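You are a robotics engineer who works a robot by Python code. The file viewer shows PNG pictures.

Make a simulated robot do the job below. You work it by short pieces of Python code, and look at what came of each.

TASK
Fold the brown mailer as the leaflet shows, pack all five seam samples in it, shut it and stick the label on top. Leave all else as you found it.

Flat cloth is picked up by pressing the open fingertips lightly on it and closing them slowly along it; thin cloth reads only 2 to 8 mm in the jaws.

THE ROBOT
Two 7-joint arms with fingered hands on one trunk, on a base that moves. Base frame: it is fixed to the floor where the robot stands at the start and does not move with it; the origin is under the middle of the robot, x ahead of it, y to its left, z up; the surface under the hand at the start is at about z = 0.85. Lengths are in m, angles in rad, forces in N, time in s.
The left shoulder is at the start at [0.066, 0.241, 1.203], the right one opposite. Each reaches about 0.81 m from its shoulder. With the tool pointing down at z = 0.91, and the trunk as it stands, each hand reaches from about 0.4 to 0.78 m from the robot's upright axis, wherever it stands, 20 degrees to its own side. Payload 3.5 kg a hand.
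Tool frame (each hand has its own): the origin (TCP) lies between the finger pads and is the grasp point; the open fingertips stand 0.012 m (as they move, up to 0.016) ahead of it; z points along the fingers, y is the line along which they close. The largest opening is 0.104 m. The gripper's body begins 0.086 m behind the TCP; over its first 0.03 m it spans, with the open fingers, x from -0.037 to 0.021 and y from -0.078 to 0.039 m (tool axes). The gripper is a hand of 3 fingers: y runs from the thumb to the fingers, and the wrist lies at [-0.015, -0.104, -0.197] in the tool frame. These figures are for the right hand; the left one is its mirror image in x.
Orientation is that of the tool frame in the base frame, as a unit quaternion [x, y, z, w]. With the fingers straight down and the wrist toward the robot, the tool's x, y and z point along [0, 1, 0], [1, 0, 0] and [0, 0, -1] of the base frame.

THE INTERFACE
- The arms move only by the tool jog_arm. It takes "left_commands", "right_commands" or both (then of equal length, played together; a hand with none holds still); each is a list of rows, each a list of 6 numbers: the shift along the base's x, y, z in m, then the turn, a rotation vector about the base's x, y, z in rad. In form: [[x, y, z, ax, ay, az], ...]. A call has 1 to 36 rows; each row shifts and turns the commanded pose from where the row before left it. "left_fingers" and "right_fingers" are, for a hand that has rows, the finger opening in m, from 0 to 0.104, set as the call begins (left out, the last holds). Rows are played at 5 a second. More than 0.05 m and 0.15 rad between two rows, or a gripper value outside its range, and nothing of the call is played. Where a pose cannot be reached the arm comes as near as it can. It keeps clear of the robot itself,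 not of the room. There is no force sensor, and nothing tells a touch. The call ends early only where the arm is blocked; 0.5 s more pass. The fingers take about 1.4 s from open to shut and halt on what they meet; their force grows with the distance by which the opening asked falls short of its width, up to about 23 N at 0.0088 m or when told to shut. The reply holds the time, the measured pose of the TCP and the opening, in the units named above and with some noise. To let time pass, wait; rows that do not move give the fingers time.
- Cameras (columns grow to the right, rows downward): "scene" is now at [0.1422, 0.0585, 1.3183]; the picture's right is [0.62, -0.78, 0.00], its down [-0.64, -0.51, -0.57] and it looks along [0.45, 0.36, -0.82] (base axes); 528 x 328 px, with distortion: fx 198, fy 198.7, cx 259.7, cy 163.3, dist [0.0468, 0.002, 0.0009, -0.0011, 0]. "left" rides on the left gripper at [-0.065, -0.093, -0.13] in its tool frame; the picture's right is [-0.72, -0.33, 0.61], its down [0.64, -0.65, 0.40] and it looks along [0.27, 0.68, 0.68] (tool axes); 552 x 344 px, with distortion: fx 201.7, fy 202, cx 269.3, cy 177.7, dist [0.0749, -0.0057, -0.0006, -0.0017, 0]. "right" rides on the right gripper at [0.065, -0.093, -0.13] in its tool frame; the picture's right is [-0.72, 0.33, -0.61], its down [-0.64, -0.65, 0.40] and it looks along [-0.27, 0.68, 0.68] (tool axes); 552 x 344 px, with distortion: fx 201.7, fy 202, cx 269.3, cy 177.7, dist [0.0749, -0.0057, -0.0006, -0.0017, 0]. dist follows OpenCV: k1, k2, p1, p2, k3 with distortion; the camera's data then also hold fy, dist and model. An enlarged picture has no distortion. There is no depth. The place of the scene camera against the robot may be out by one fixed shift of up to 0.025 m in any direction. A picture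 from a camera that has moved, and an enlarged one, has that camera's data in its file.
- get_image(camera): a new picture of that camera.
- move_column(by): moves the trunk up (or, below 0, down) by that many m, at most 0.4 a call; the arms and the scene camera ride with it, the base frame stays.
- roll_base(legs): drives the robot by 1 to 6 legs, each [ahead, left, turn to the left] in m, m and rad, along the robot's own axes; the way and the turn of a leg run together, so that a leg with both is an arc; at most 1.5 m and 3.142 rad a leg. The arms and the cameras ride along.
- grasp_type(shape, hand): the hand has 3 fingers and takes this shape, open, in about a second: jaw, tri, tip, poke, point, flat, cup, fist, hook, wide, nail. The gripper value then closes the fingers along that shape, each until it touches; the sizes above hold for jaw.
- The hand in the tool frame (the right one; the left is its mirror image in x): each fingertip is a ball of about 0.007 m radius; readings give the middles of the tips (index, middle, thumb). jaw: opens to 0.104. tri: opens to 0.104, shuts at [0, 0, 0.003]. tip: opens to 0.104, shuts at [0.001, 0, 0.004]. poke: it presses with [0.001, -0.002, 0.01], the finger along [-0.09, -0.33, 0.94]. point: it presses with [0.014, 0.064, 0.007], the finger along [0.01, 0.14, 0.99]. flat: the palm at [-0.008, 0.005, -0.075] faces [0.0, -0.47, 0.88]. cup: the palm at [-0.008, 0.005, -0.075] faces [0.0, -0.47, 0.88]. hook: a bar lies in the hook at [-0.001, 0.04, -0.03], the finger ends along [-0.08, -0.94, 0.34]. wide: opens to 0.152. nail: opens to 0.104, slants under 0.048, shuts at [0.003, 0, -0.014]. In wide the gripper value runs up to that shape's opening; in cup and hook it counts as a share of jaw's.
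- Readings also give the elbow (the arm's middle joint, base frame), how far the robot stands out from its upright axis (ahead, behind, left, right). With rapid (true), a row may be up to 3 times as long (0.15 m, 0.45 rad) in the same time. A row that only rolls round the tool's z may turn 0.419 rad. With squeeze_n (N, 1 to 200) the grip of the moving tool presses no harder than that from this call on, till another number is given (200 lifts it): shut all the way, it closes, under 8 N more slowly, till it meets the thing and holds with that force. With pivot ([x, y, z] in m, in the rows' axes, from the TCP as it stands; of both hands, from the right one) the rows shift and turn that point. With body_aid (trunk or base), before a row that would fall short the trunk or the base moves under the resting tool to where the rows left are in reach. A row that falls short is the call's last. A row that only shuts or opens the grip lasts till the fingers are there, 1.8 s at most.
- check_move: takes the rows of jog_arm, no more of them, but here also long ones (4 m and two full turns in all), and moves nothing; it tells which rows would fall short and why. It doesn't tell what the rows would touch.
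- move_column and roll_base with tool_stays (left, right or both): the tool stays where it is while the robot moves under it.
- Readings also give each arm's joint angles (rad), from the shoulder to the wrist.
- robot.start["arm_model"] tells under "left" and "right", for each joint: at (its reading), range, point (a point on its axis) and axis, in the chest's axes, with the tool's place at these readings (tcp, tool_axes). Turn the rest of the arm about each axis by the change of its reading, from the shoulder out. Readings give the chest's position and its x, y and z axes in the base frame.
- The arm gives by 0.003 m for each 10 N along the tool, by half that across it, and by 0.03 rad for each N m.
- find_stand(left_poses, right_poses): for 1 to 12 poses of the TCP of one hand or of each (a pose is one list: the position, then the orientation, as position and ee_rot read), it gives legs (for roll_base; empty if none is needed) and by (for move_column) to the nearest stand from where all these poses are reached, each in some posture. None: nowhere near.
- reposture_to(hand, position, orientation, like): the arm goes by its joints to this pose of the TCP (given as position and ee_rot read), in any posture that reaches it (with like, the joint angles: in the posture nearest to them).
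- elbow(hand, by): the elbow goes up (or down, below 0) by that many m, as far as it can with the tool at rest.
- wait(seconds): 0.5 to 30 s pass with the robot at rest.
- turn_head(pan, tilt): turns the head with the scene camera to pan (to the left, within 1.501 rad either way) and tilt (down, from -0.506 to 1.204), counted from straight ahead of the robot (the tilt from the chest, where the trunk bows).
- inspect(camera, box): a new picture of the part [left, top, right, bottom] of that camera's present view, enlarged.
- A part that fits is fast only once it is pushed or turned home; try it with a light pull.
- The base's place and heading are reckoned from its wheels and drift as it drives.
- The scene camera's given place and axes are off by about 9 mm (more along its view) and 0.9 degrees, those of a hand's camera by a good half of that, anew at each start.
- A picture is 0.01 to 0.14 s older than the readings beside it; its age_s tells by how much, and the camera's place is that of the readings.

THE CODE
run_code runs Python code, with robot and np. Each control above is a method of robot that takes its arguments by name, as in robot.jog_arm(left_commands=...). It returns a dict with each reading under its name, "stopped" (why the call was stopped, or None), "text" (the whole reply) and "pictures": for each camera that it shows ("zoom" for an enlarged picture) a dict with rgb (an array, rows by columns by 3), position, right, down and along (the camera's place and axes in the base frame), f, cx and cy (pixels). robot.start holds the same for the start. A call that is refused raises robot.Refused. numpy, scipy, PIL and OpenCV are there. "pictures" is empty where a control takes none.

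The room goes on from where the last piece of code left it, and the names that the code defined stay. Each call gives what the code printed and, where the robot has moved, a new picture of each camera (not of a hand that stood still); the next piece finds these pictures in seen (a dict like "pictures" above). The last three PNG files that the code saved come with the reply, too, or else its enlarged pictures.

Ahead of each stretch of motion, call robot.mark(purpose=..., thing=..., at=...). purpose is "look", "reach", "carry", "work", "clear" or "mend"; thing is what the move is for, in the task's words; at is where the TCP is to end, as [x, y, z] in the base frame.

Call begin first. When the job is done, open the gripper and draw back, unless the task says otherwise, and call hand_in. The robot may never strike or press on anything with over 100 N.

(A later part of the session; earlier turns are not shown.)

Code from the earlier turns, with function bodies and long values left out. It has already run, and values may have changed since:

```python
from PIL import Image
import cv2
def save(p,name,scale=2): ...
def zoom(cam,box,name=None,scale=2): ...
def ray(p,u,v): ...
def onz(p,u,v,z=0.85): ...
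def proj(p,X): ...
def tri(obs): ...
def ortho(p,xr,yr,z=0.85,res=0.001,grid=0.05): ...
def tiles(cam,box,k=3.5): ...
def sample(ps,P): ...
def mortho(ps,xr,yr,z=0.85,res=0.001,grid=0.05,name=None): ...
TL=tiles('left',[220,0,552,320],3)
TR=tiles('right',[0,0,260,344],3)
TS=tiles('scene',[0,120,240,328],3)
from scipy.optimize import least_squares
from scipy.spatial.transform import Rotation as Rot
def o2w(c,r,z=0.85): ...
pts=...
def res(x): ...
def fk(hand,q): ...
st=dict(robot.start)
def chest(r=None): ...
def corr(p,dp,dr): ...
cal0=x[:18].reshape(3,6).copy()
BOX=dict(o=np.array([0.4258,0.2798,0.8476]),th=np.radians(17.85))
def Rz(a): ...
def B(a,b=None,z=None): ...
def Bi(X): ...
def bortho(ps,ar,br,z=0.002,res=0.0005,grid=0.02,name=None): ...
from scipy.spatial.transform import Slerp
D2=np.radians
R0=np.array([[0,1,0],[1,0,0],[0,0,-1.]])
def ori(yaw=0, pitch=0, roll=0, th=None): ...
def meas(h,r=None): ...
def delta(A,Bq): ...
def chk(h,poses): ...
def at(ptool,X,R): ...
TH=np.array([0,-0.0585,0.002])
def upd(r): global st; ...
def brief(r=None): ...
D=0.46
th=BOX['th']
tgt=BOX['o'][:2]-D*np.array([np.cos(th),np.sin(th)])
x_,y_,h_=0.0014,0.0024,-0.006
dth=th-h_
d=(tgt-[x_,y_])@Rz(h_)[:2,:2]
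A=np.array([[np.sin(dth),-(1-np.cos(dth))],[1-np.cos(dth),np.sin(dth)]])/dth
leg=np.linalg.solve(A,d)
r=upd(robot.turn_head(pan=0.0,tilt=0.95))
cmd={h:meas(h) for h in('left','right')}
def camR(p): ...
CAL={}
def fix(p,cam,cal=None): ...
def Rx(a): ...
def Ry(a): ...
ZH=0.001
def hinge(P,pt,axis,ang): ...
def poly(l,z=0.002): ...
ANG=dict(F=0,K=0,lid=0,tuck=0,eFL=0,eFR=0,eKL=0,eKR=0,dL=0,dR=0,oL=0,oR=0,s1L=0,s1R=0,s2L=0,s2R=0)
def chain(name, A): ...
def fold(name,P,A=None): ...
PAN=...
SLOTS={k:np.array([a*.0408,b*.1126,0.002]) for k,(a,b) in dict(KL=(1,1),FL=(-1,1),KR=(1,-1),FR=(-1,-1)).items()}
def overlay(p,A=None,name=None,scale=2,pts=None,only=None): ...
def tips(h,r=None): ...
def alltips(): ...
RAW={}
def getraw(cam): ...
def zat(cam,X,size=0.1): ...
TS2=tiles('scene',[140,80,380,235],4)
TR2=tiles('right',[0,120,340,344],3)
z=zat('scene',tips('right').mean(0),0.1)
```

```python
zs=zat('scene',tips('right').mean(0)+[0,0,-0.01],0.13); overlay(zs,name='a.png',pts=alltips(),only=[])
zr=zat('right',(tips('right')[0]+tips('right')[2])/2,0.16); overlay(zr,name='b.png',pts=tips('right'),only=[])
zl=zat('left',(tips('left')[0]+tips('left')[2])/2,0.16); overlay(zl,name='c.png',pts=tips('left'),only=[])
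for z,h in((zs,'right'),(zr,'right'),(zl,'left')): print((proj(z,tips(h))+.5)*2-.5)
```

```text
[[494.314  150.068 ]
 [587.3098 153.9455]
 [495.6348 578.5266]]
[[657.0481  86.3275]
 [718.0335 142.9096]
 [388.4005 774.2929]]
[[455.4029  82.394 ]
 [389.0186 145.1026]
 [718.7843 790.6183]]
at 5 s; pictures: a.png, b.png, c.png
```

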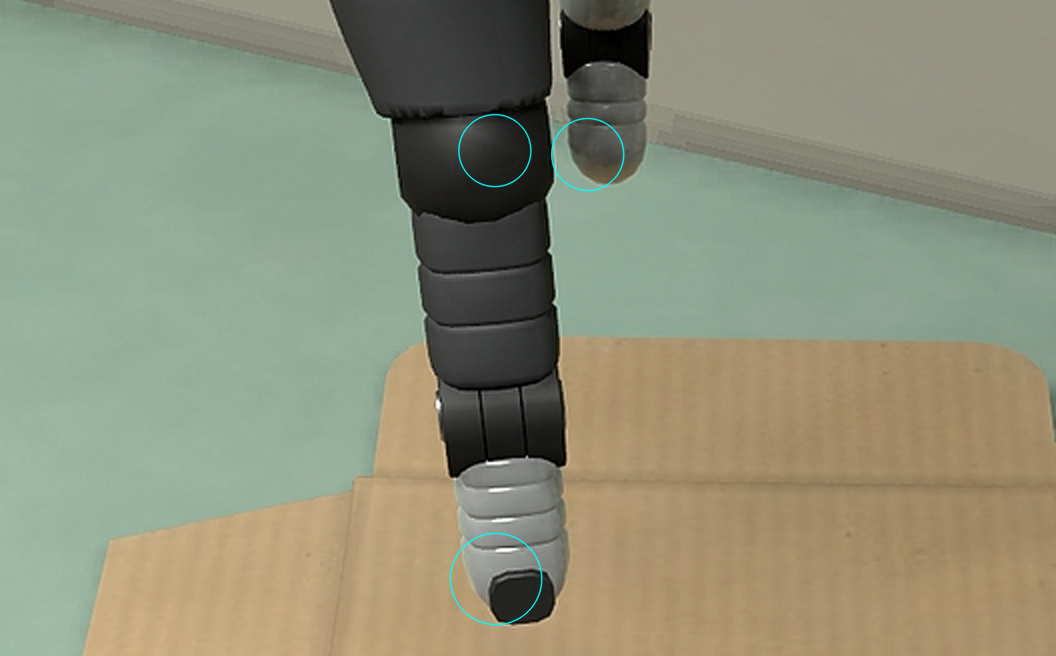

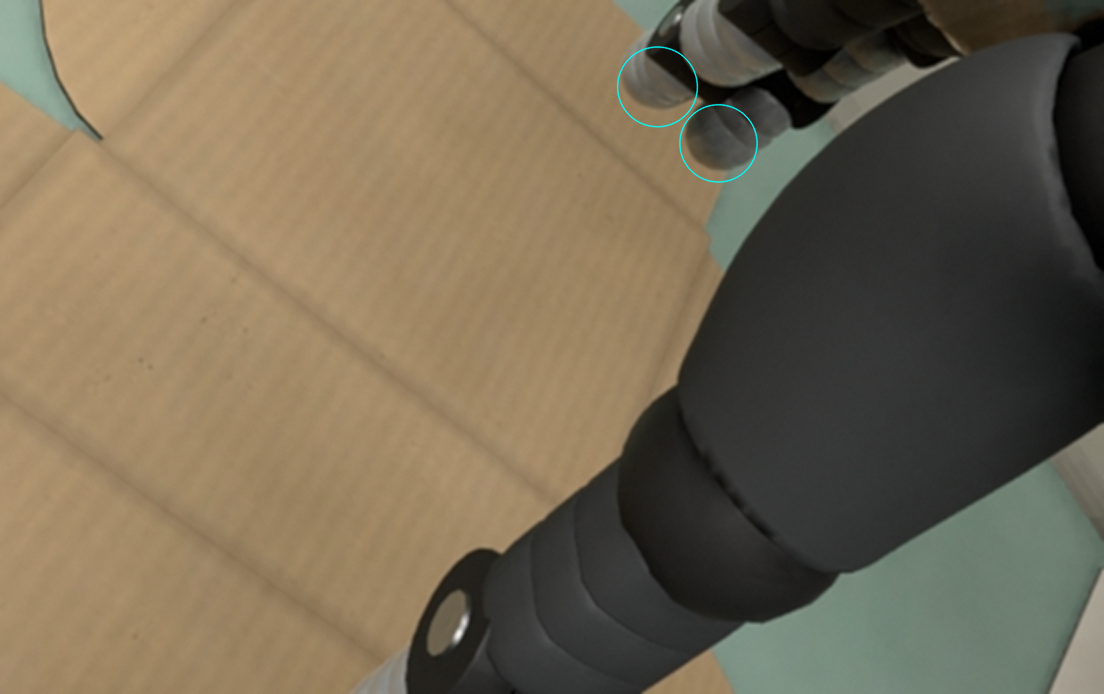

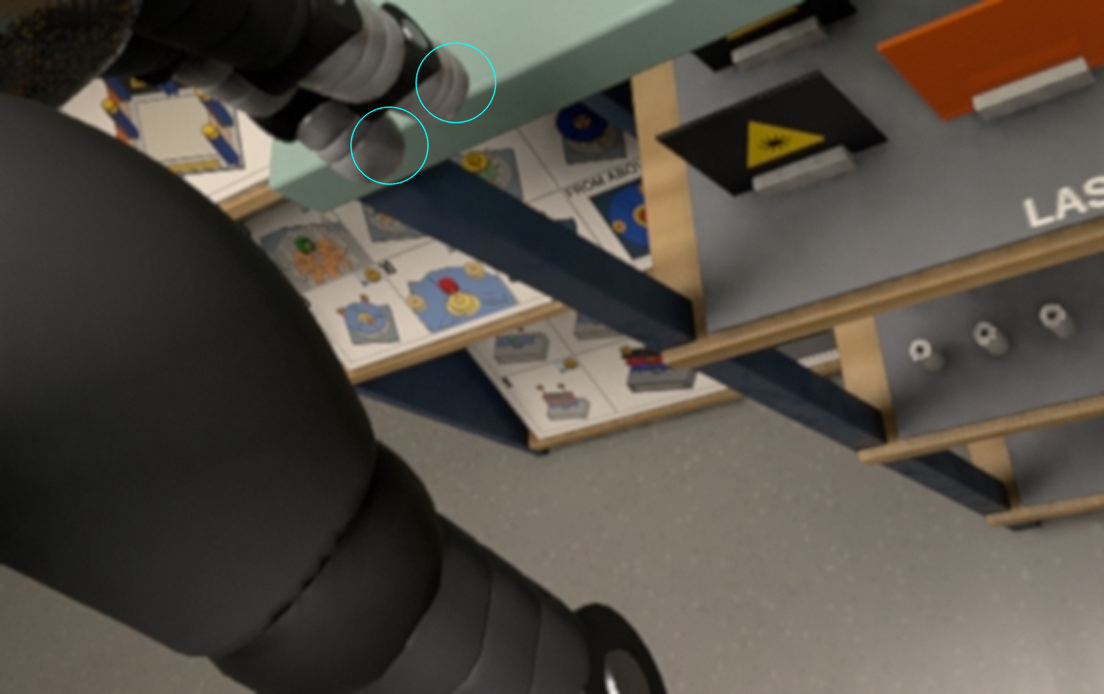

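```python
OBS=[]
def addobs(cam,praw,pused,Xapp,tgt,hd,sig=0.0012):
    d=camR(pused).T@(np.array(Xapp)-pused['position']); d/=np.linalg.norm(d)
    OBS.append(dict(cam=cam,pos=np.array(praw['position']),R=camR(praw),hd=hd,d=d,tgt=tgt,sig=sig))
def addpix(z,u,v,tgt,scale=2,sig=0.002):
    o,d=ray(z,(u+.5)/scale-.5,(v+.5)/scale-.5); addobs(z['cam'],z['raw'],z,o+d,tgt,z['raw']['heading'],sig)
for n,dct in pts.items():
    if n in('leaf','cBR','cFR','cBL','dRroot','dLroot','earFR'): continue
    for k,cam,T in(('L','left',TL),('R','right',TR),('S','scene',TS)):
        if k in dct: addobs(cam,T[0],T[0],o2w(*dct[k]),('f',n,0),-0.006)
E1={'scene':dict(sLB=(364,718.5),sLF=(366.5,881),sRB=(813.5,711.5),sRF=(816.5,874.5),dR1=(935,243),dR2=(937,349),dL1=(228,252),dL2=(230,361),iwB=(1149,645),iwF=(1153,931),iwLB=(27,662),iwLF=(30,947),earBR=(962,515),earBL=(209,524),owB=(983,634),owF=(989,947),owLB=(192,646),lidR=(796,183),lidL=(364,189)),
'right':dict(sLB=(361,723.5),sLF=(363.5,886.5),sRB=(810.5,717),dL1=(226,260),dL2=(227,366),iwB=(1146,651),iwLB=(25,667),earBR=(960,520),earBL=(207,533),owB=(980,640),owLB=(190,651),lidR=(793,189),lidL=(361,196))}
for cam,T in(('scene',TS2),('right',TR2)):
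    for n,(c,r_) in E1[cam].items(): addobs(cam,T[0],fix(T[0],cam),B(0.40-r_*0.0005,0.30-c*0.0005,0.002),('f',n,1),0.335)
tR=tips('right');tL=tips('left')
addpix(zs,607,146,('p',tR[1]));addpix(zs,517,577,('p',tR[2]))
addpix(zr,658,70,('p',tR[0]),sig=.004);addpix(zr,722,132,('p',tR[1]),sig=.004)
addpix(zl,430,85,('p',tL[0]),sig=.004);addpix(zl,366,146,('p',tL[1]),sig=.004)
FEAT=dict(sLB=(40.8,112.6),sLF=(-40.8,112.6),sRB=(40.8,-112.6),sRF=(-40.8,-112.6),dR1=(274,-177),dR2=(221,-177),dL1=(274,177),dL2=(221,177),iwB=(71.5,-281.5),iwF=(-71.5,-281.5),iwLB=(71.5,281.5),iwLF=(-71.5,281.5),earBR=(138,-189),earBL=(138,189),owB=(78.5,-199),owF=(-78.5,-199),owLB=(78.5,199),lidR=(305.5,-108),lidL=(305.5,108))
EP=[np.r_[BOX['o'][:2],BOX['th']],np.r_[BOX['o'][:2],BOX['th']]]
ZT=[0.849,0.003]
def BA(verbose=True):
    cams=('left','right','scene'); ne=len(EP)
    def un(x):
        cal={c:dict(dp=x[6*i:6*i+3],dr=x[6*i+3:6*i+6],sh=np.zeros(3)) for i,c in enumerate(cams)}; cal['scene']['sh']=x[18:21]
        return cal,x[21],x[22],x[23:].reshape(ne,3)
    def f(x):
        cal,zt,sc,ep=un(x); out=[]
        for c in cams[:2]: out+=list(cal[c]['dp']/0.003)+list(cal[c]['dr']/0.006)
        out+=list(cal['scene']['dp']/0.005)+list(cal['scene']['dr']/0.01)+list(cal['scene']['sh']/0.012)+[(zt-ZT[0])/ZT[1],(sc-1)/0.02]
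        for o in OBS:
            c=cal[o['cam']]; pos=o['pos']+o['R']@c['dp']+Rz(o['hd'])@c['sh']; R=o['R']@Rot.from_rotvec(c['dr']).as_matrix()
            t=o['tgt']
            if t[0]=='p': X=t[1]
            else:
                e=ep[t[2]]; X=np.r_[e[:2],zt]+Rz(e[2])@np.r_[np.array(FEAT[t[1]])/1000*sc,0.002]
            v=R.T@(X-pos); v/=np.linalg.norm(v); out+=list((v-o['d'])/o['sig'])
        return np.array(out)
    x0=np.r_[np.zeros(21),ZT[0],1,np.concatenate(EP)]; so=least_squares(f,x0,loss='soft_l1',f_scale=2)
    cal,zt,sc,ep=un(so.x); sd=np.sqrt(np.diag(np.linalg.inv(so.jac.T@so.jac)))
    if verbose: print('cost',so.cost,len(OBS),'\n',cal,'\nzt',zt,sd[21],'scale',sc,sd[22],'\n',ep,sd[-3:])
    return cal,zt,sc,ep
cal,zt,sc,ep=BA()
```

```text
cost 31.865008236629045 70 
 {'left': {'dp': array([ 0.0053, -0.0025,  0.0017]), 'dr': array([-0.0038, -0.0043, -0.0013]), 'sh': array([0., 0., 0.])}, 'right': {'dp': array([ 0.0008,  0.0019, -0.0079]), 'dr': array([ 0.0004, -0.0055, -0.0014]), 'sh': array([0., 0., 0.])}, 'scene': {'dp': array([-0.0082,  0.0013,  0.0049]), 'dr': array([-0.0106,  0.0024, -0.0116]), 'sh': array([-0.0019, -0.005 , -0.015 ])}} 
zt 0.8508756430647697 0.001615444759052819 scale 0.9888831762612129 0.0027777998884113346 
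 [[0.4219 0.2774 0.315 ]
 [0.4201 0.2849 0.331 ]] [0.0015 0.0006 0.0026]
at 5 s; pictures: none, as the robot has not moved
```

```python
from scipy.interpolate import PchipInterpolator
CAL=cal; BOX['o']=np.r_[ep[1][:2],zt]; BOX['th']=ep[1][2]; SC=0.989
PAN0={k:v.copy() for k,v in PAN.items()}; SLOTS0={k:v.copy() for k,v in SLOTS.items()}; chain0=chain
def setscale(sc):
    global SC,PAN,SLOTS
    SC=sc; m=np.array([sc,sc,1]); PAN={k:v*m for k,v in PAN0.items()}; SLOTS={k:v*m for k,v in SLOTS0.items()}
def chain(name,A): return [(np.array(p)*[SC,SC,1],ax,an) for p,ax,an in chain0(name,A)]
setscale(0.989)
def traj(h,wps,v=0.035,w=0.13,start=None,smooth=True,ease=True):
    W=[start or cmd[h]]+list(wps); vs=v if hasattr(v,'__len__') else [v]*len(wps)
    T=[0.]
    for i in range(len(wps)):
        d=delta(W[i],W[i+1]); T.append(T[-1]+max(np.linalg.norm(d[:3])/vs[i],np.linalg.norm(d[3:])/w,1e-3))
    T=np.array(T); Pp=np.array([q[0] for q in W]); sl=Slerp(T,Rot.from_matrix([q[1] for q in W]))
    if smooth and len(W)>2: fp=PchipInterpolator(T,Pp)
    else: fp=lambda t: np.stack([np.interp(t,T,Pp[:,k]) for k in range(3)],-1)
    n=max(1,int(np.ceil(T[-1]-1e-6)))
    while True:
        if ease and n>=3:
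            wts=np.ones(n+1); wts[0]=wts[-1]=0.5; ts=np.cumsum(wts)/wts.sum()*T[-1]
        else: ts=np.arange(1,n+1)/n*T[-1]
        ts=np.minimum(ts,T[-1]); out=[(p,R) for p,R in zip(fp(ts),sl(ts).as_matrix())]
        ds=np.array([delta(a,b) for a,b in zip([W[0]]+out[:-1],out)])
        if np.linalg.norm(ds[:,:3],axis=1).max()<0.049 and np.linalg.norm(ds[:,3:],axis=1).max()<0.148: return out
        n+=1
def mkrows(h,poses,n):
    c=cmd[h]; rows=[]
    for P in poses: rows.append([float(v) for v in delta(c,P)]); c=P
    return rows+[[0.]*6]*(n-len(rows))
def check(left=None,right=None):
    out=[]
    for h,P in(('left',left),('right',right)):
        if P:
            k=int(np.ceil(len(P)/36)); Q=P[k-1::k]+([P[-1]] if len(P)%k else []); out.append(h+': '+chk(h,Q[:36]))
    print('\n'.join(out)); return all('every row' in o for o in out)
LOG=[]
def play(left=None,right=None,lf=None,rf=None,show=True,**kw):
    H={h:list(P) for h,P in(('left',left),('right',right)) if P}
    if lf is not None and 'left' not in H: H['left']=[cmd['left']]
    if rf is not None and 'right' not in H: H['right']=[cmd['right']]
    n=max(len(P) for P in H.values())
    for h in H: H[h]+= [H[h][-1]]*(n-len(H[h]))
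    for i in range(0,n,36):
        a=dict(kw)
        for h in H: a[h+'_commands']=mkrows(h,H[h][i:i+36],len(H[h][i:i+36]))
        if lf is not None: a['left_fingers']=lf
        if rf is not None: a['right_fingers']=rf
        r=upd(robot.jog_arm(**a)); LOG.append(r['text'])
        for h in H: cmd[h]=H[h][i:i+36][-1]
        for k_,p_ in r['pictures'].items(): RAW[k_]=p_
        if r['stopped'] or 'short' in r['text']:
            print('!!',r['stopped'],'|',r['text'].split('clock')[0][:600], r['text'][-300:]); break
    if show: brief()
    return r
def sync(h): cmd[h]=meas(h)
def mark(p,t,X): robot.mark(purpose=p,thing=t,at=[round(float(v),3) for v in X])
def handpts(h,P,tp=None):
    s=1 if h=='right' else -1; tp=np.array(st[h+'_fingertips'] if tp is None else tp); m=np.array([s,1,1]); S=[]
    def cap(a,b,r0,r1,n,lab):
        for t in np.linspace(0,1,n): S.append((lab,np.array(a)*(1-t)+np.array(b)*t,r0*(1-t)+r1*t))
    troot=np.array([0,-0.035,-0.105]); cap(tp[2]+(troot-tp[2])*0.2,troot,0.010,0.018,6,'thumb')
    for i,xk in((0,0.012),(1,-0.014)):
        kn=np.array([xk*s,0.018,-0.082]); mid=(tp[i]+kn)/2+np.array([0,0.016,-0.003]); cap(tp[i]*0.6+mid*0.4,mid,0.009,0.010,3,'finger'); cap(mid,kn,0.010,0.012,4,'finger')
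    cap(np.array([-0.003,0.0,-0.095])*m,np.array([-0.012,-0.055,-0.135])*m,0.026,0.03,4,'palm')
    cap(np.array([-0.015,-0.078,-0.162])*m,np.array([-0.015,-0.104,-0.197])*m,0.042,0.048,3,'wrist')
    S.append(('cam',np.array([0.069,-0.101,-0.138])*m,0.026))
    return [(l,P[0]+P[1]@c,r) for l,c,r in S]
def dpoly(X,Q):
    n=np.cross(Q[1]-Q[0],Q[-1]-Q[0]); 
    if np.linalg.norm(n)<1e-9: n=np.cross(Q[2]-Q[0],Q[-1]-Q[0])
    n/=np.linalg.norm(n); e1=(Q[1]-Q[0])/np.linalg.norm(Q[1]-Q[0]); e2=np.cross(n,e1)
    q=np.stack([(Q-Q[0])@e1,(Q-Q[0])@e2],1).astype(np.float32)*1000; d=X-Q[0]
    s=cv2.pointPolygonTest(q,(float(d@e1*1000),float(d@e2*1000)),True)/1000
    return np.hypot(d@n,min(s,0))
def clear(h,P,A=None,tp=None,thr=0.008,skip=()):
    out={}; FP={k:fold(k,v,A) for k,v in PAN.items() if k not in skip}
    for l,X,r in handpts(h,P,tp):
        Xb=Bi(X)
        for k,Q in FP.items():
            d=dpoly(Xb,Q)-r
            if d<thr: out[l+'/'+k]=round(min(out.get(l+'/'+k,9),d),3)
        if Xb[2]-r<thr: out[l+'/table']=round(min(out.get(l+'/table',9),Xb[2]-r),3)
    return {k:float(v) for k,v in out.items()}
THc=np.array([0,-0.008,0.003]); TPc=np.array([[0.006,0.007,0.004],[-0.011,0.007,0.004],[0,-0.008,0.003]])
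for yaw,pit in((70,20),(60,20),(80,20),(70,10)):
    P=at(THc,B(0.0,-0.045,0.009),ori(yaw,pit))
    print(yaw,pit,clear('right',P,dict(F=115),TPc),clear('right',P,dict(F=90,K=112),TPc))
Rh=at(THc,B(0.005,-0.045,0.03),ori(75,20))
pr=traj('right',[(B(0.02,-0.02,0.13),ori(45,10)),Rh])
Lh=(B(-0.155,0.11,0.05),ori(-60,25))
pl=traj('left',[(B(-0.10,0.30,0.09),ori(-25,5)),Lh])
check(pl,pr); print(len(pl),len(pr))
```

```text
70 20 {} {'wrist/dR': 0.0}
60 20 {'thumb/F': 0.007} {}
80 20 {} {'palm/lid': 0.002, 'palm/dR': -0.002, 'wrist/dR': -0.02}
70 10 {} {'finger/lid': 0.006, 'palm/lid': 0.002, 'palm/dR': 0.001, 'wrist/lid': 0.003, 'wrist/dR': -0.017}
left: left hand would fall short: row 7, 8, 9, 10 (row 7: joint 4 at its end (1 is at the shoulder); short by 0.03 m and 0.105 rad; another posture of the arm reaches the last pose; with body_aid the robot looks for a place from which the rows are in reach)
right: every row is in reach
12 12
at 5 s; pictures: scene
```

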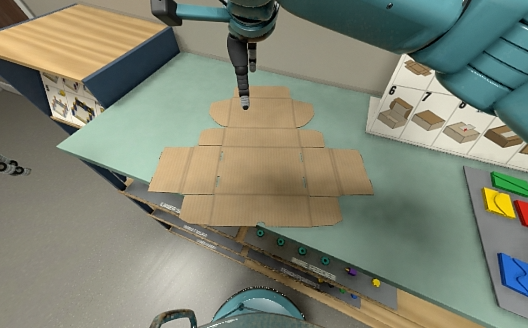

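```python
def wristd(h,P):
    s=1 if h=='right' else -1; c,Rc=chest(); sh=c+Rc@np.array([0.02,-s*0.2405,0]); return float(np.linalg.norm(P[0]+P[1]@np.array([-s*0.015,-0.104,-0.197])-sh))
THn=np.array([0,-0.028,-0.010])
def fpt(phi,rho,b,off=0.008): 
    f=D2(phi); return B(-0.0775*SC-rho*np.cos(f)-off*np.sin(f),b,ZH+rho*np.sin(f)-off*np.cos(f))
for yaw,pit in((-60,35),(-65,35),(-70,35),(-65,40)):
    Lh=at(THn,B(-0.172,0.09,0.012),ori(yaw,pit))
    pl=traj('left',[(B(-0.11,0.30,0.07),ori(-40,12)),(B(-0.135,0.17,0.05),ori(yaw,pit-5)),Lh])
    arc=[at(THn,fpt(f,0.072,0.085),ori(yaw,pit)) for f in range(0,121,10)]
    print(yaw,pit,np.round([wristd('left',P) for P in pl+arc],2)); check(pl+arc)
```

```text
-60 35 [0.26 0.26 0.26 0.27 0.27 0.27 0.27 0.27 0.27 0.27 0.27 0.27 0.27 0.28 0.31 0.29 0.29 0.28 0.28 0.27 0.27 0.28 0.28 0.29 0.3  0.31 0.33]
left: every row is in reach
-65 35 [0.26 0.26 0.26 0.27 0.27 0.27 0.27 0.27 0.28 0.28 0.28 0.28 0.28 0.28 0.31 0.3  0.29 0.29 0.28 0.28 0.28 0.29 0.3  0.3  0.31 0.33 0.34]
left: every row is in reach
-70 35 [0.26 0.26 0.26 0.26 0.27 0.27 0.27 0.28 0.28 0.29 0.3  0.29 0.29 0.29 0.29 0.32 0.31 0.3  0.3  0.29 0.29 0.3  0.3  0.31 0.32 0.33 0.34 0.35]
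left: every row is in reach
-65 40 [0.26 0.26 0.26 0.26 0.27 0.27 0.27 0.28 0.28 0.29 0.3  0.29 0.29 0.29 0.3  0.32 0.31 0.3  0.3  0.29 0.29 0.29 0.3  0.3  0.31 0.32 0.33 0.34]
left: every row is in reach
at 5 s; pictures: scene
```

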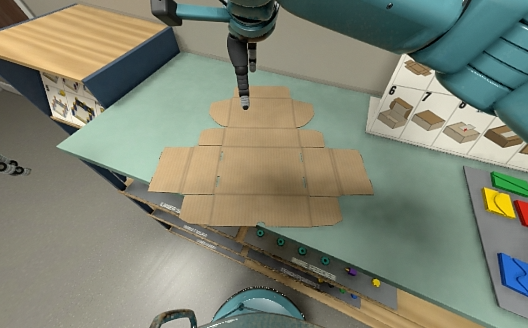

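```python
OF=ori(-60,35); OH=ori(65,20)
Lh=at(THn,B(-0.176,0.09,0.015),OF)
pl=traj('left',[(B(-0.11,0.30,0.07),ori(-40,12)),(B(-0.135,0.17,0.055),ori(-60,30)),Lh])
Rh=at(THc,B(0.003,-0.045,0.022),OH)
pr=traj('right',[(B(0.02,-0.02,0.12),ori(42,12)),Rh])
mark('reach','brown mailer: front wall edge (left), base panel (right)',Lh[0])
if check(pl,pr):
    upd(robot.grasp_type(shape='nail',hand='left')); print(st['left_fingertips'],st['left_width'])
    r=play(pl,pr,lf=0.046,rf=0.0,squeeze_n=10); print(st['left_fingertips'],st['right_fingertips'])
```

```text
left: every row is in reach
right: every row is in reach
[[-0.0002, 0.0578, 0.0021], [0.0097, -0.0037, -0.0457], [-0.0002, -0.0583, 0.0015]] 0.0978
left box [-0.1622  0.0655  0.0224] err [-0.0005  0.0003 -0.0004] rot [ 0.002  -0.0013 -0.0026] w 0.0448 nail q [-0.377, 0.38, -0.187, 2.372, 1.127, -0.829, -0.927]
    tips [[-0.1552, 0.0513, 0.051], [-0.1689, 0.0964, 0.0593], [-0.1804, 0.0937, 0.0161]] elbow [-0.5068  0.3505  0.0927]
right box [ 0.0065 -0.0385  0.0279] err [0.0007 0.0006 0.0004] rot [-0.0013 -0.0016  0.0013] w 0.0135 jaw q [1.33, 0.782, -1.705, 1.888, 1.047, -0.298, 0.159]
    tips [[0.0056, -0.0264, 0.0278], [0.0227, -0.0322, 0.0278], [-0.0001, -0.0528, 0.0186]] elbow [-0.1755 -0.4298  0.2667]
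stopped None t 9.1
[[-0.001, 0.0293, -0.0144], [0.0096, -0.0036, -0.0475], [-0.0018, -0.0311, -0.014]] [[0.0059, 0.01, 0.0038], [-0.012, 0.0118, 0.0044], [0.0, -0.0179, 0.0034]]
at 9 s; pictures: scene, right, left
```

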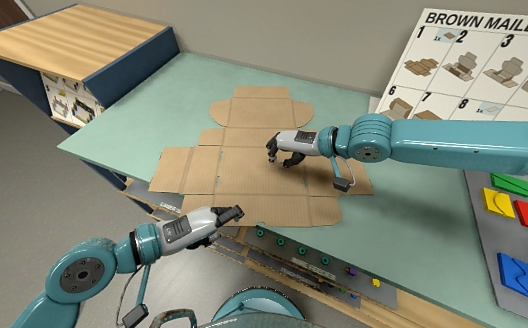

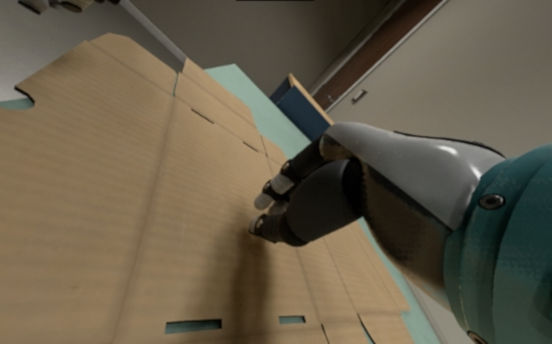

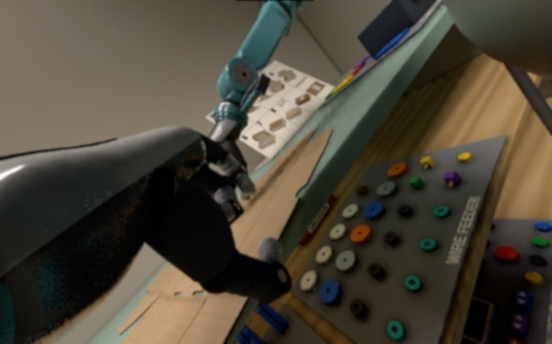

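```python
z=zoom('scene',[390,5,528,95],'a.png',2)
z=zoom('left',[195,55,320,165],'b.png',2)
z=zat('left',tips('left')[2]*0.6+tips('left')[0]*0.4,0.2); overlay(z,name='c.png',pts=tips('left'),only=['F']); brief()
```

```text
left box [-0.1622  0.0655  0.0224] err [-0.0005  0.0003 -0.0004] rot [ 0.002  -0.0013 -0.0026] w 0.0448 nail q [-0.377, 0.38, -0.187, 2.372, 1.127, -0.829, -0.927]
    tips [[-0.1552, 0.0513, 0.051], [-0.1689, 0.0964, 0.0593], [-0.1804, 0.0937, 0.0161]] elbow [-0.5068  0.3505  0.0927]
right box [ 0.0065 -0.0385  0.0279] err [0.0007 0.0006 0.0004] rot [-0.0013 -0.0016  0.0013] w 0.0135 jaw q [1.33, 0.782, -1.705, 1.888, 1.047, -0.298, 0.159]
    tips [[0.0056, -0.0264, 0.0278], [0.0227, -0.0322, 0.0278], [-0.0001, -0.0528, 0.0186]] elbow [-0.1755 -0.4298  0.2667]
stopped None t 9.1
at 9 s; pictures: a.png, b.png, c.png
```

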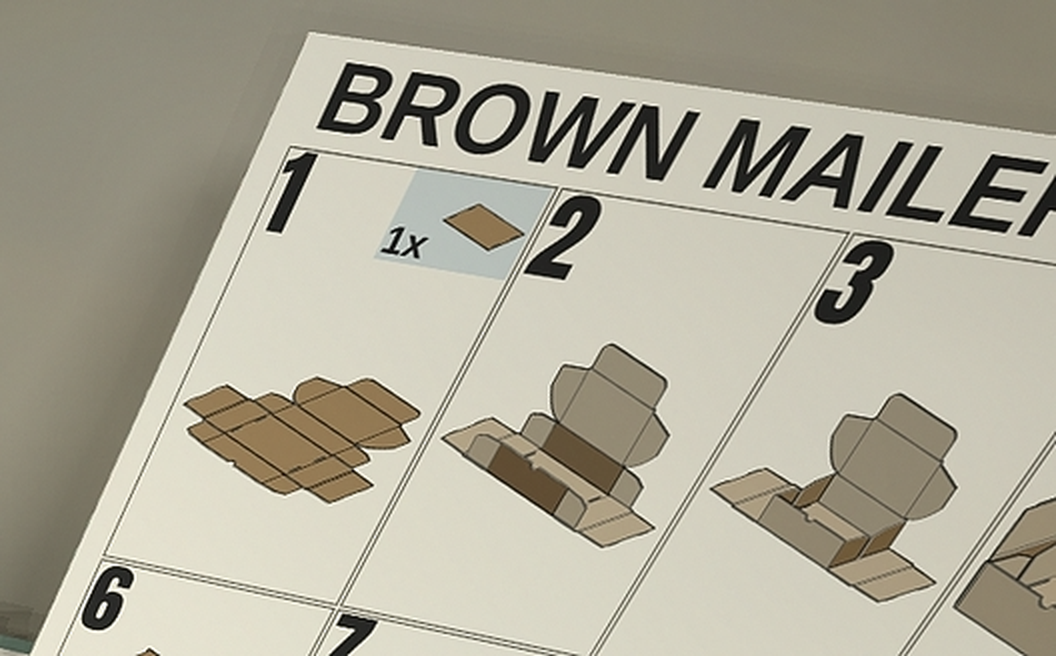

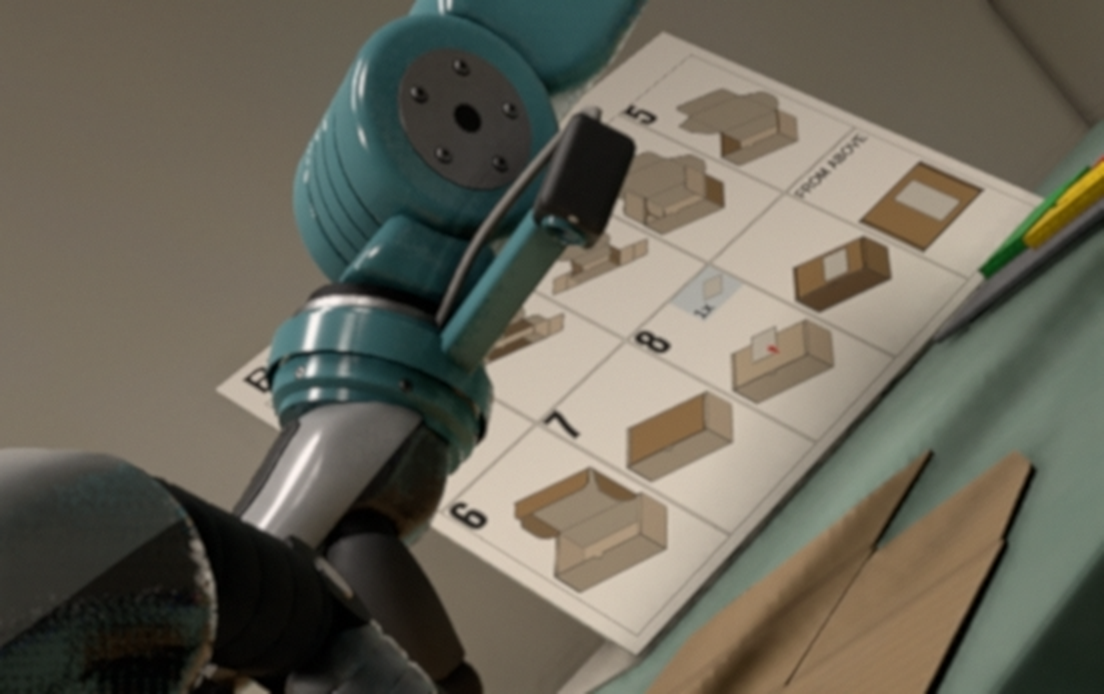

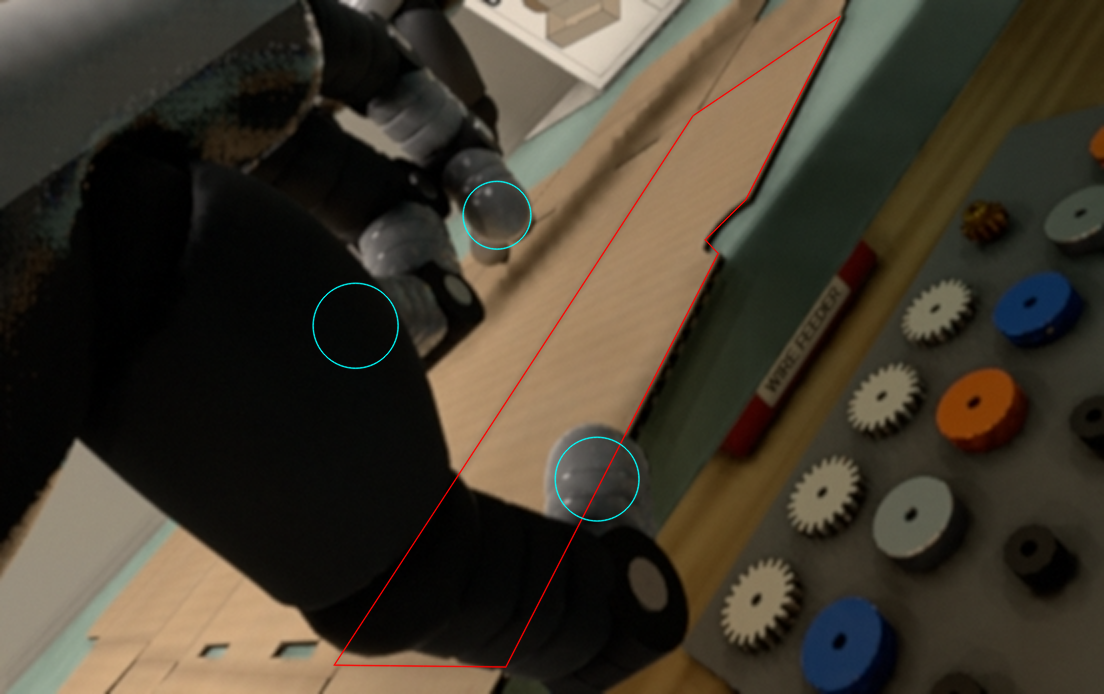

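```python
THn=np.array([-0.0015,-0.0311,-0.014])
pl=traj('left',[at(THn,B(-0.174,0.089,-0.010),OF),at(THn,fpt(0,0.073,0.085,0.013),OF)],v=0.012)
pr=traj('right',[(cmd['right'][0]+[0,0,-0.012],OH)],v=0.004)
mark('reach','brown mailer: under the front wall, base held down',pl[-1][0])
r=play(pl,pr); print(st['right_fingertips'])
z=zat('left',tips('left')[2],0.2); overlay(z,name='a.png',pts=tips('left'),only=['F'])
z=zat('right',tips('right')[2],0.1); overlay(z,name='b.png',pts=tips('right'),only=['base']);
```

```text
left box [-0.1307  0.0575 -0.0049] err [0.0009 0.0008 0.0008] rot [ 0.0018  0.0006 -0.0031] w 0.0448 nail q [-0.265, 0.339, -0.234, 2.215, 1.15, -0.817, -0.986]
    tips [[-0.1237, 0.0433, 0.0237], [-0.1373, 0.0884, 0.032], [-0.1489, 0.0857, -0.0112]] elbow [-0.4822  0.3352  0.0751]
right box [ 0.0051 -0.0402  0.0161] err [-0.0007 -0.0011  0.0006] rot [-0.0036 -0.0011  0.0033] w 0.0 jaw q [1.307, 0.775, -1.71, 1.868, 1.037, -0.279, 0.148]
    tips [[0.0006, -0.0341, 0.0124], [0.0165, -0.0425, 0.0144], [0.0042, -0.0448, 0.0123]] elbow [-0.1726 -0.4292  0.2586]
stopped None t 11.2
[[0.0066, 0.0022, 0.0047], [-0.0114, 0.0019, 0.0026], [-0.0012, -0.0056, 0.0021]]
at 11 s; pictures: scene, right, left, a.png, b.png
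```

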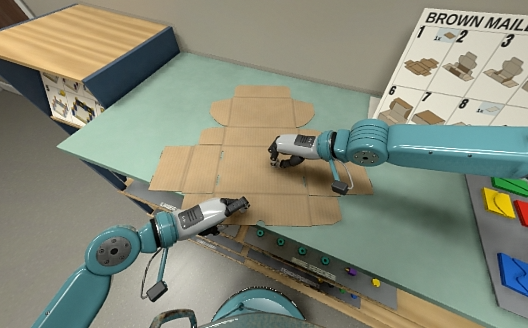

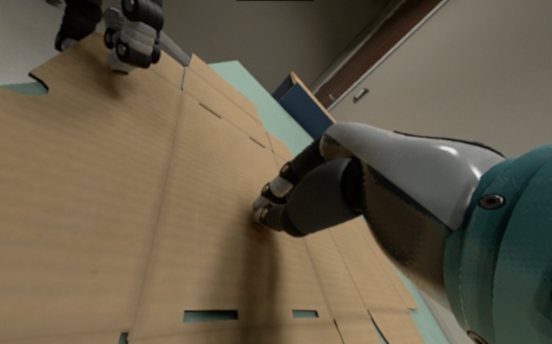

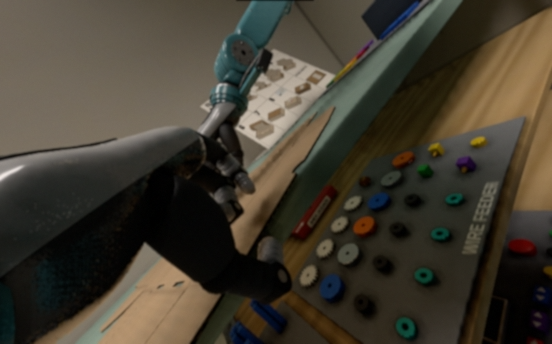

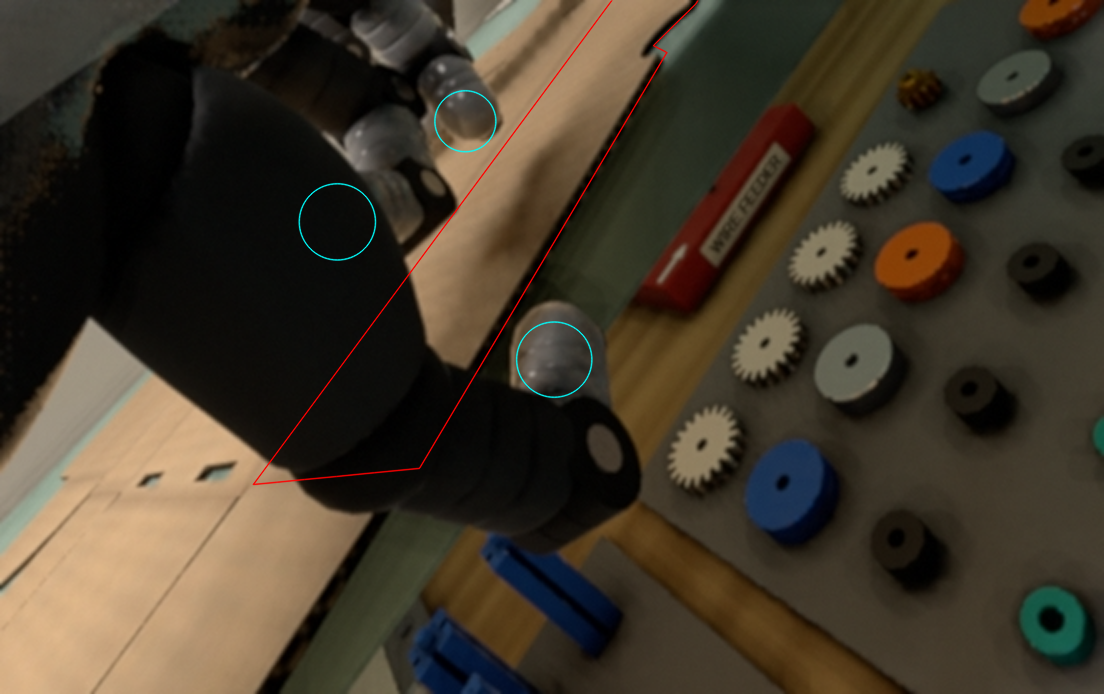

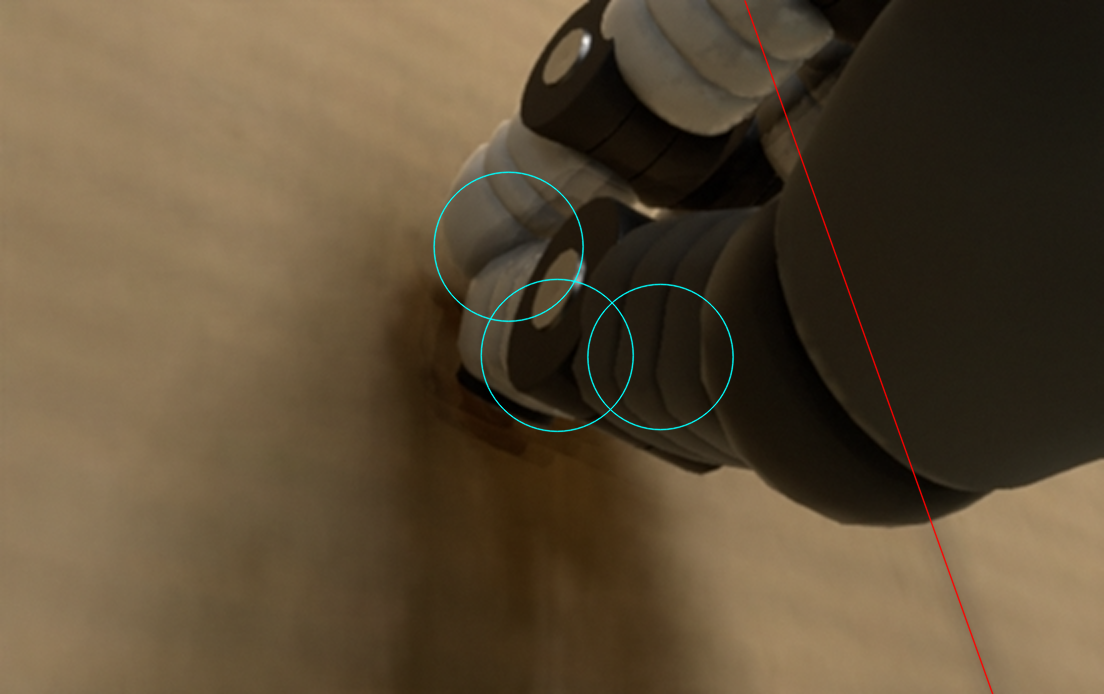

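```python
def avg(n=3):
    E={h:[] for h in cmd}; Tp={h:[] for h in cmd}; Er={h:[] for h in cmd}
    for i in range(n):
        r=upd(robot.wait(seconds=0.5))
        for h in cmd:
            p,R=meas(h); E[h].append((p-cmd[h][0])@Rz(BOX['th'])); Tp[h].append(Bi(tips(h))); Er[h].append(Rot.from_matrix(R@cmd[h][1].T).as_rotvec()@Rz(BOX['th']))
    for h in cmd: print(h,'err',np.mean(E[h],0),'rot',np.mean(Er[h],0),'tips',np.mean(Tp[h],0).round(4).tolist())
print(list(robot.get_image(camera='scene').keys()))
mark('work','brown mailer: hold the base down',cmd['right'][0]+[0,0,-0.006])
r=play(right=traj('right',[(cmd['right'][0]+[0,0,-0.006],OH)],v=0.003)); avg(2)
```

```text
['stopped', 'text', 'taken', 'pictures']
left box [-0.1321  0.0574 -0.0045] err [-0.0005  0.0007  0.0012] rot [ 0.002  -0.0013 -0.0026] w 0.046 nail q [-0.265, 0.339, -0.234, 2.215, 1.15, -0.815, -0.988]
    tips [[-0.1251, 0.0432, 0.0241], [-0.1388, 0.0883, 0.0324], [-0.1498, 0.0858, -0.0097]] elbow [-0.4822  0.3352  0.0751]
right box [ 0.005  -0.0395  0.0146] err [-0.0008 -0.0004  0.0051] rot [ 0.0016 -0.0049  0.001 ] w 0.0 jaw q [1.302, 0.771, -1.71, 1.859, 1.033, -0.271, 0.147]
    tips [[0.0006, -0.0334, 0.0109], [0.0164, -0.0419, 0.0129], [0.0043, -0.0429, 0.0104]] elbow [-0.1739 -0.4274  0.2588]
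stopped None t 11.8
left err [-0.0004  0.0008  0.0011] rot [ 0.002  -0.0013 -0.0026] tips [[-0.125, 0.0434, 0.0241], [-0.1387, 0.0885, 0.0324], [-0.1497, 0.0859, -0.0097]]
right err [-0.0007 -0.0005  0.005 ] rot [ 0.0023 -0.0031  0.0013] tips [[0.0006, -0.0335, 0.0109], [0.0165, -0.042, 0.0128], [0.0043, -0.043, 0.0103]]
at 13 s; pictures: scene
```

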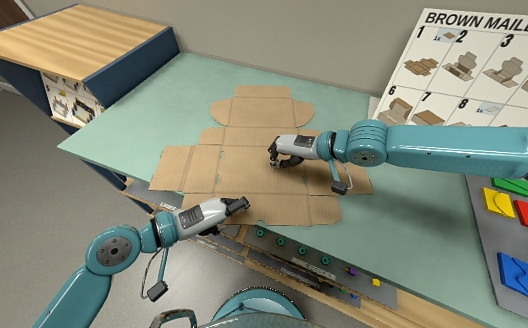

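```python
BOX['o'][2]+=0.0005
arc=[at(THn,fpt(f,0.073-0.008*min(f,90)/90,0.085),OF) for f in range(0,106,7)]
print(clear('left',arc[-1],dict(F=105)),clear('left',arc[7],dict(F=49)))
mark('work','brown mailer: fold the front wall up',arc[-1][0])
r=play(left=arc)
z=zat('right',B(-0.07,0.0,0.04),0.4); overlay(z,dict(F=105),name='a.png',pts=tips('left'))
z=zat('scene',B(-0.03,0.0,0.02),0.5); overlay(z,dict(F=105),name='b.png',pts=tips('left'));
```

```text
{'thumb/F': 0.008} {'thumb/F': -0.003}
left box [-0.0521  0.0575  0.0736] err [-0.0026  0.0008  0.0014] rot [ 0.002  -0.0013 -0.0026] w 0.0466 nail q [0.093, 0.293, -0.204, 2.208, 1.066, -1.052, -0.668]
    tips [[-0.0452, 0.0433, 0.1022], [-0.0589, 0.0884, 0.1105], [-0.0693, 0.0869, 0.0684]] elbow [-0.3757  0.325   0.0615]
right box [ 0.0062 -0.0393  0.0134] err [ 0.0005 -0.0002  0.0044] rot [ 0.0008 -0.0067  0.0006] w 0.0 jaw q [1.302, 0.77, -1.71, 1.855, 1.033, -0.269, 0.145]
    tips [[0.003, -0.0318, 0.0103], [0.0169, -0.0415, 0.0119], [0.0062, -0.0415, 0.0112]] elbow [-0.1748 -0.4282  0.2573]
stopped None t 16.6
at 17 s; pictures: scene, left, a.png, b.png
```

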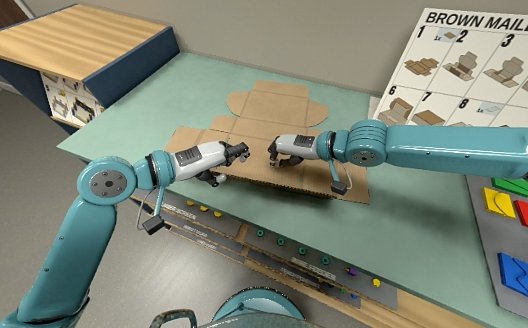

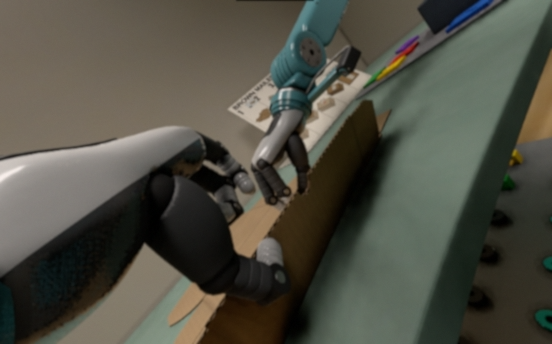

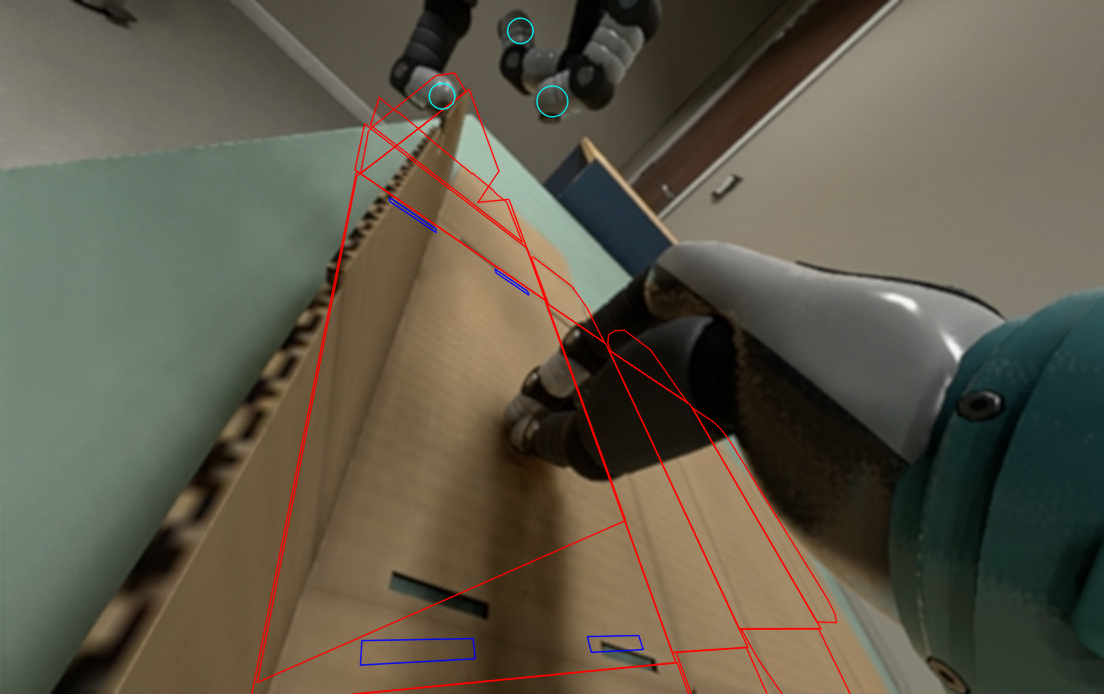

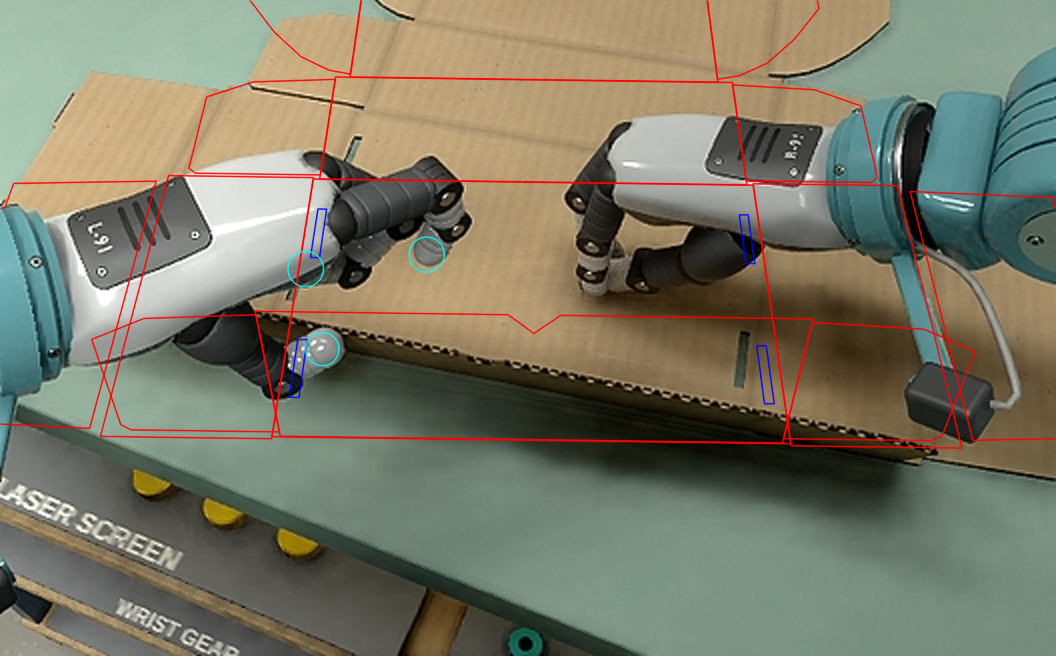

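```python
def show(z,name,scale=2): save(z,name,scale)
za=zat('scene',B(0.03,0.0,0.02),0.7); show(za,'a.png')
zb=zat('scene',B(-0.08,-0.1,0.02),0.3); show(zb,'b.png')
zc=zat('left',B(-0.05,0.05,0.04),0.45); show(zc,'c.png')
```

```text
at 17 s; pictures: a.png, b.png, c.png
```

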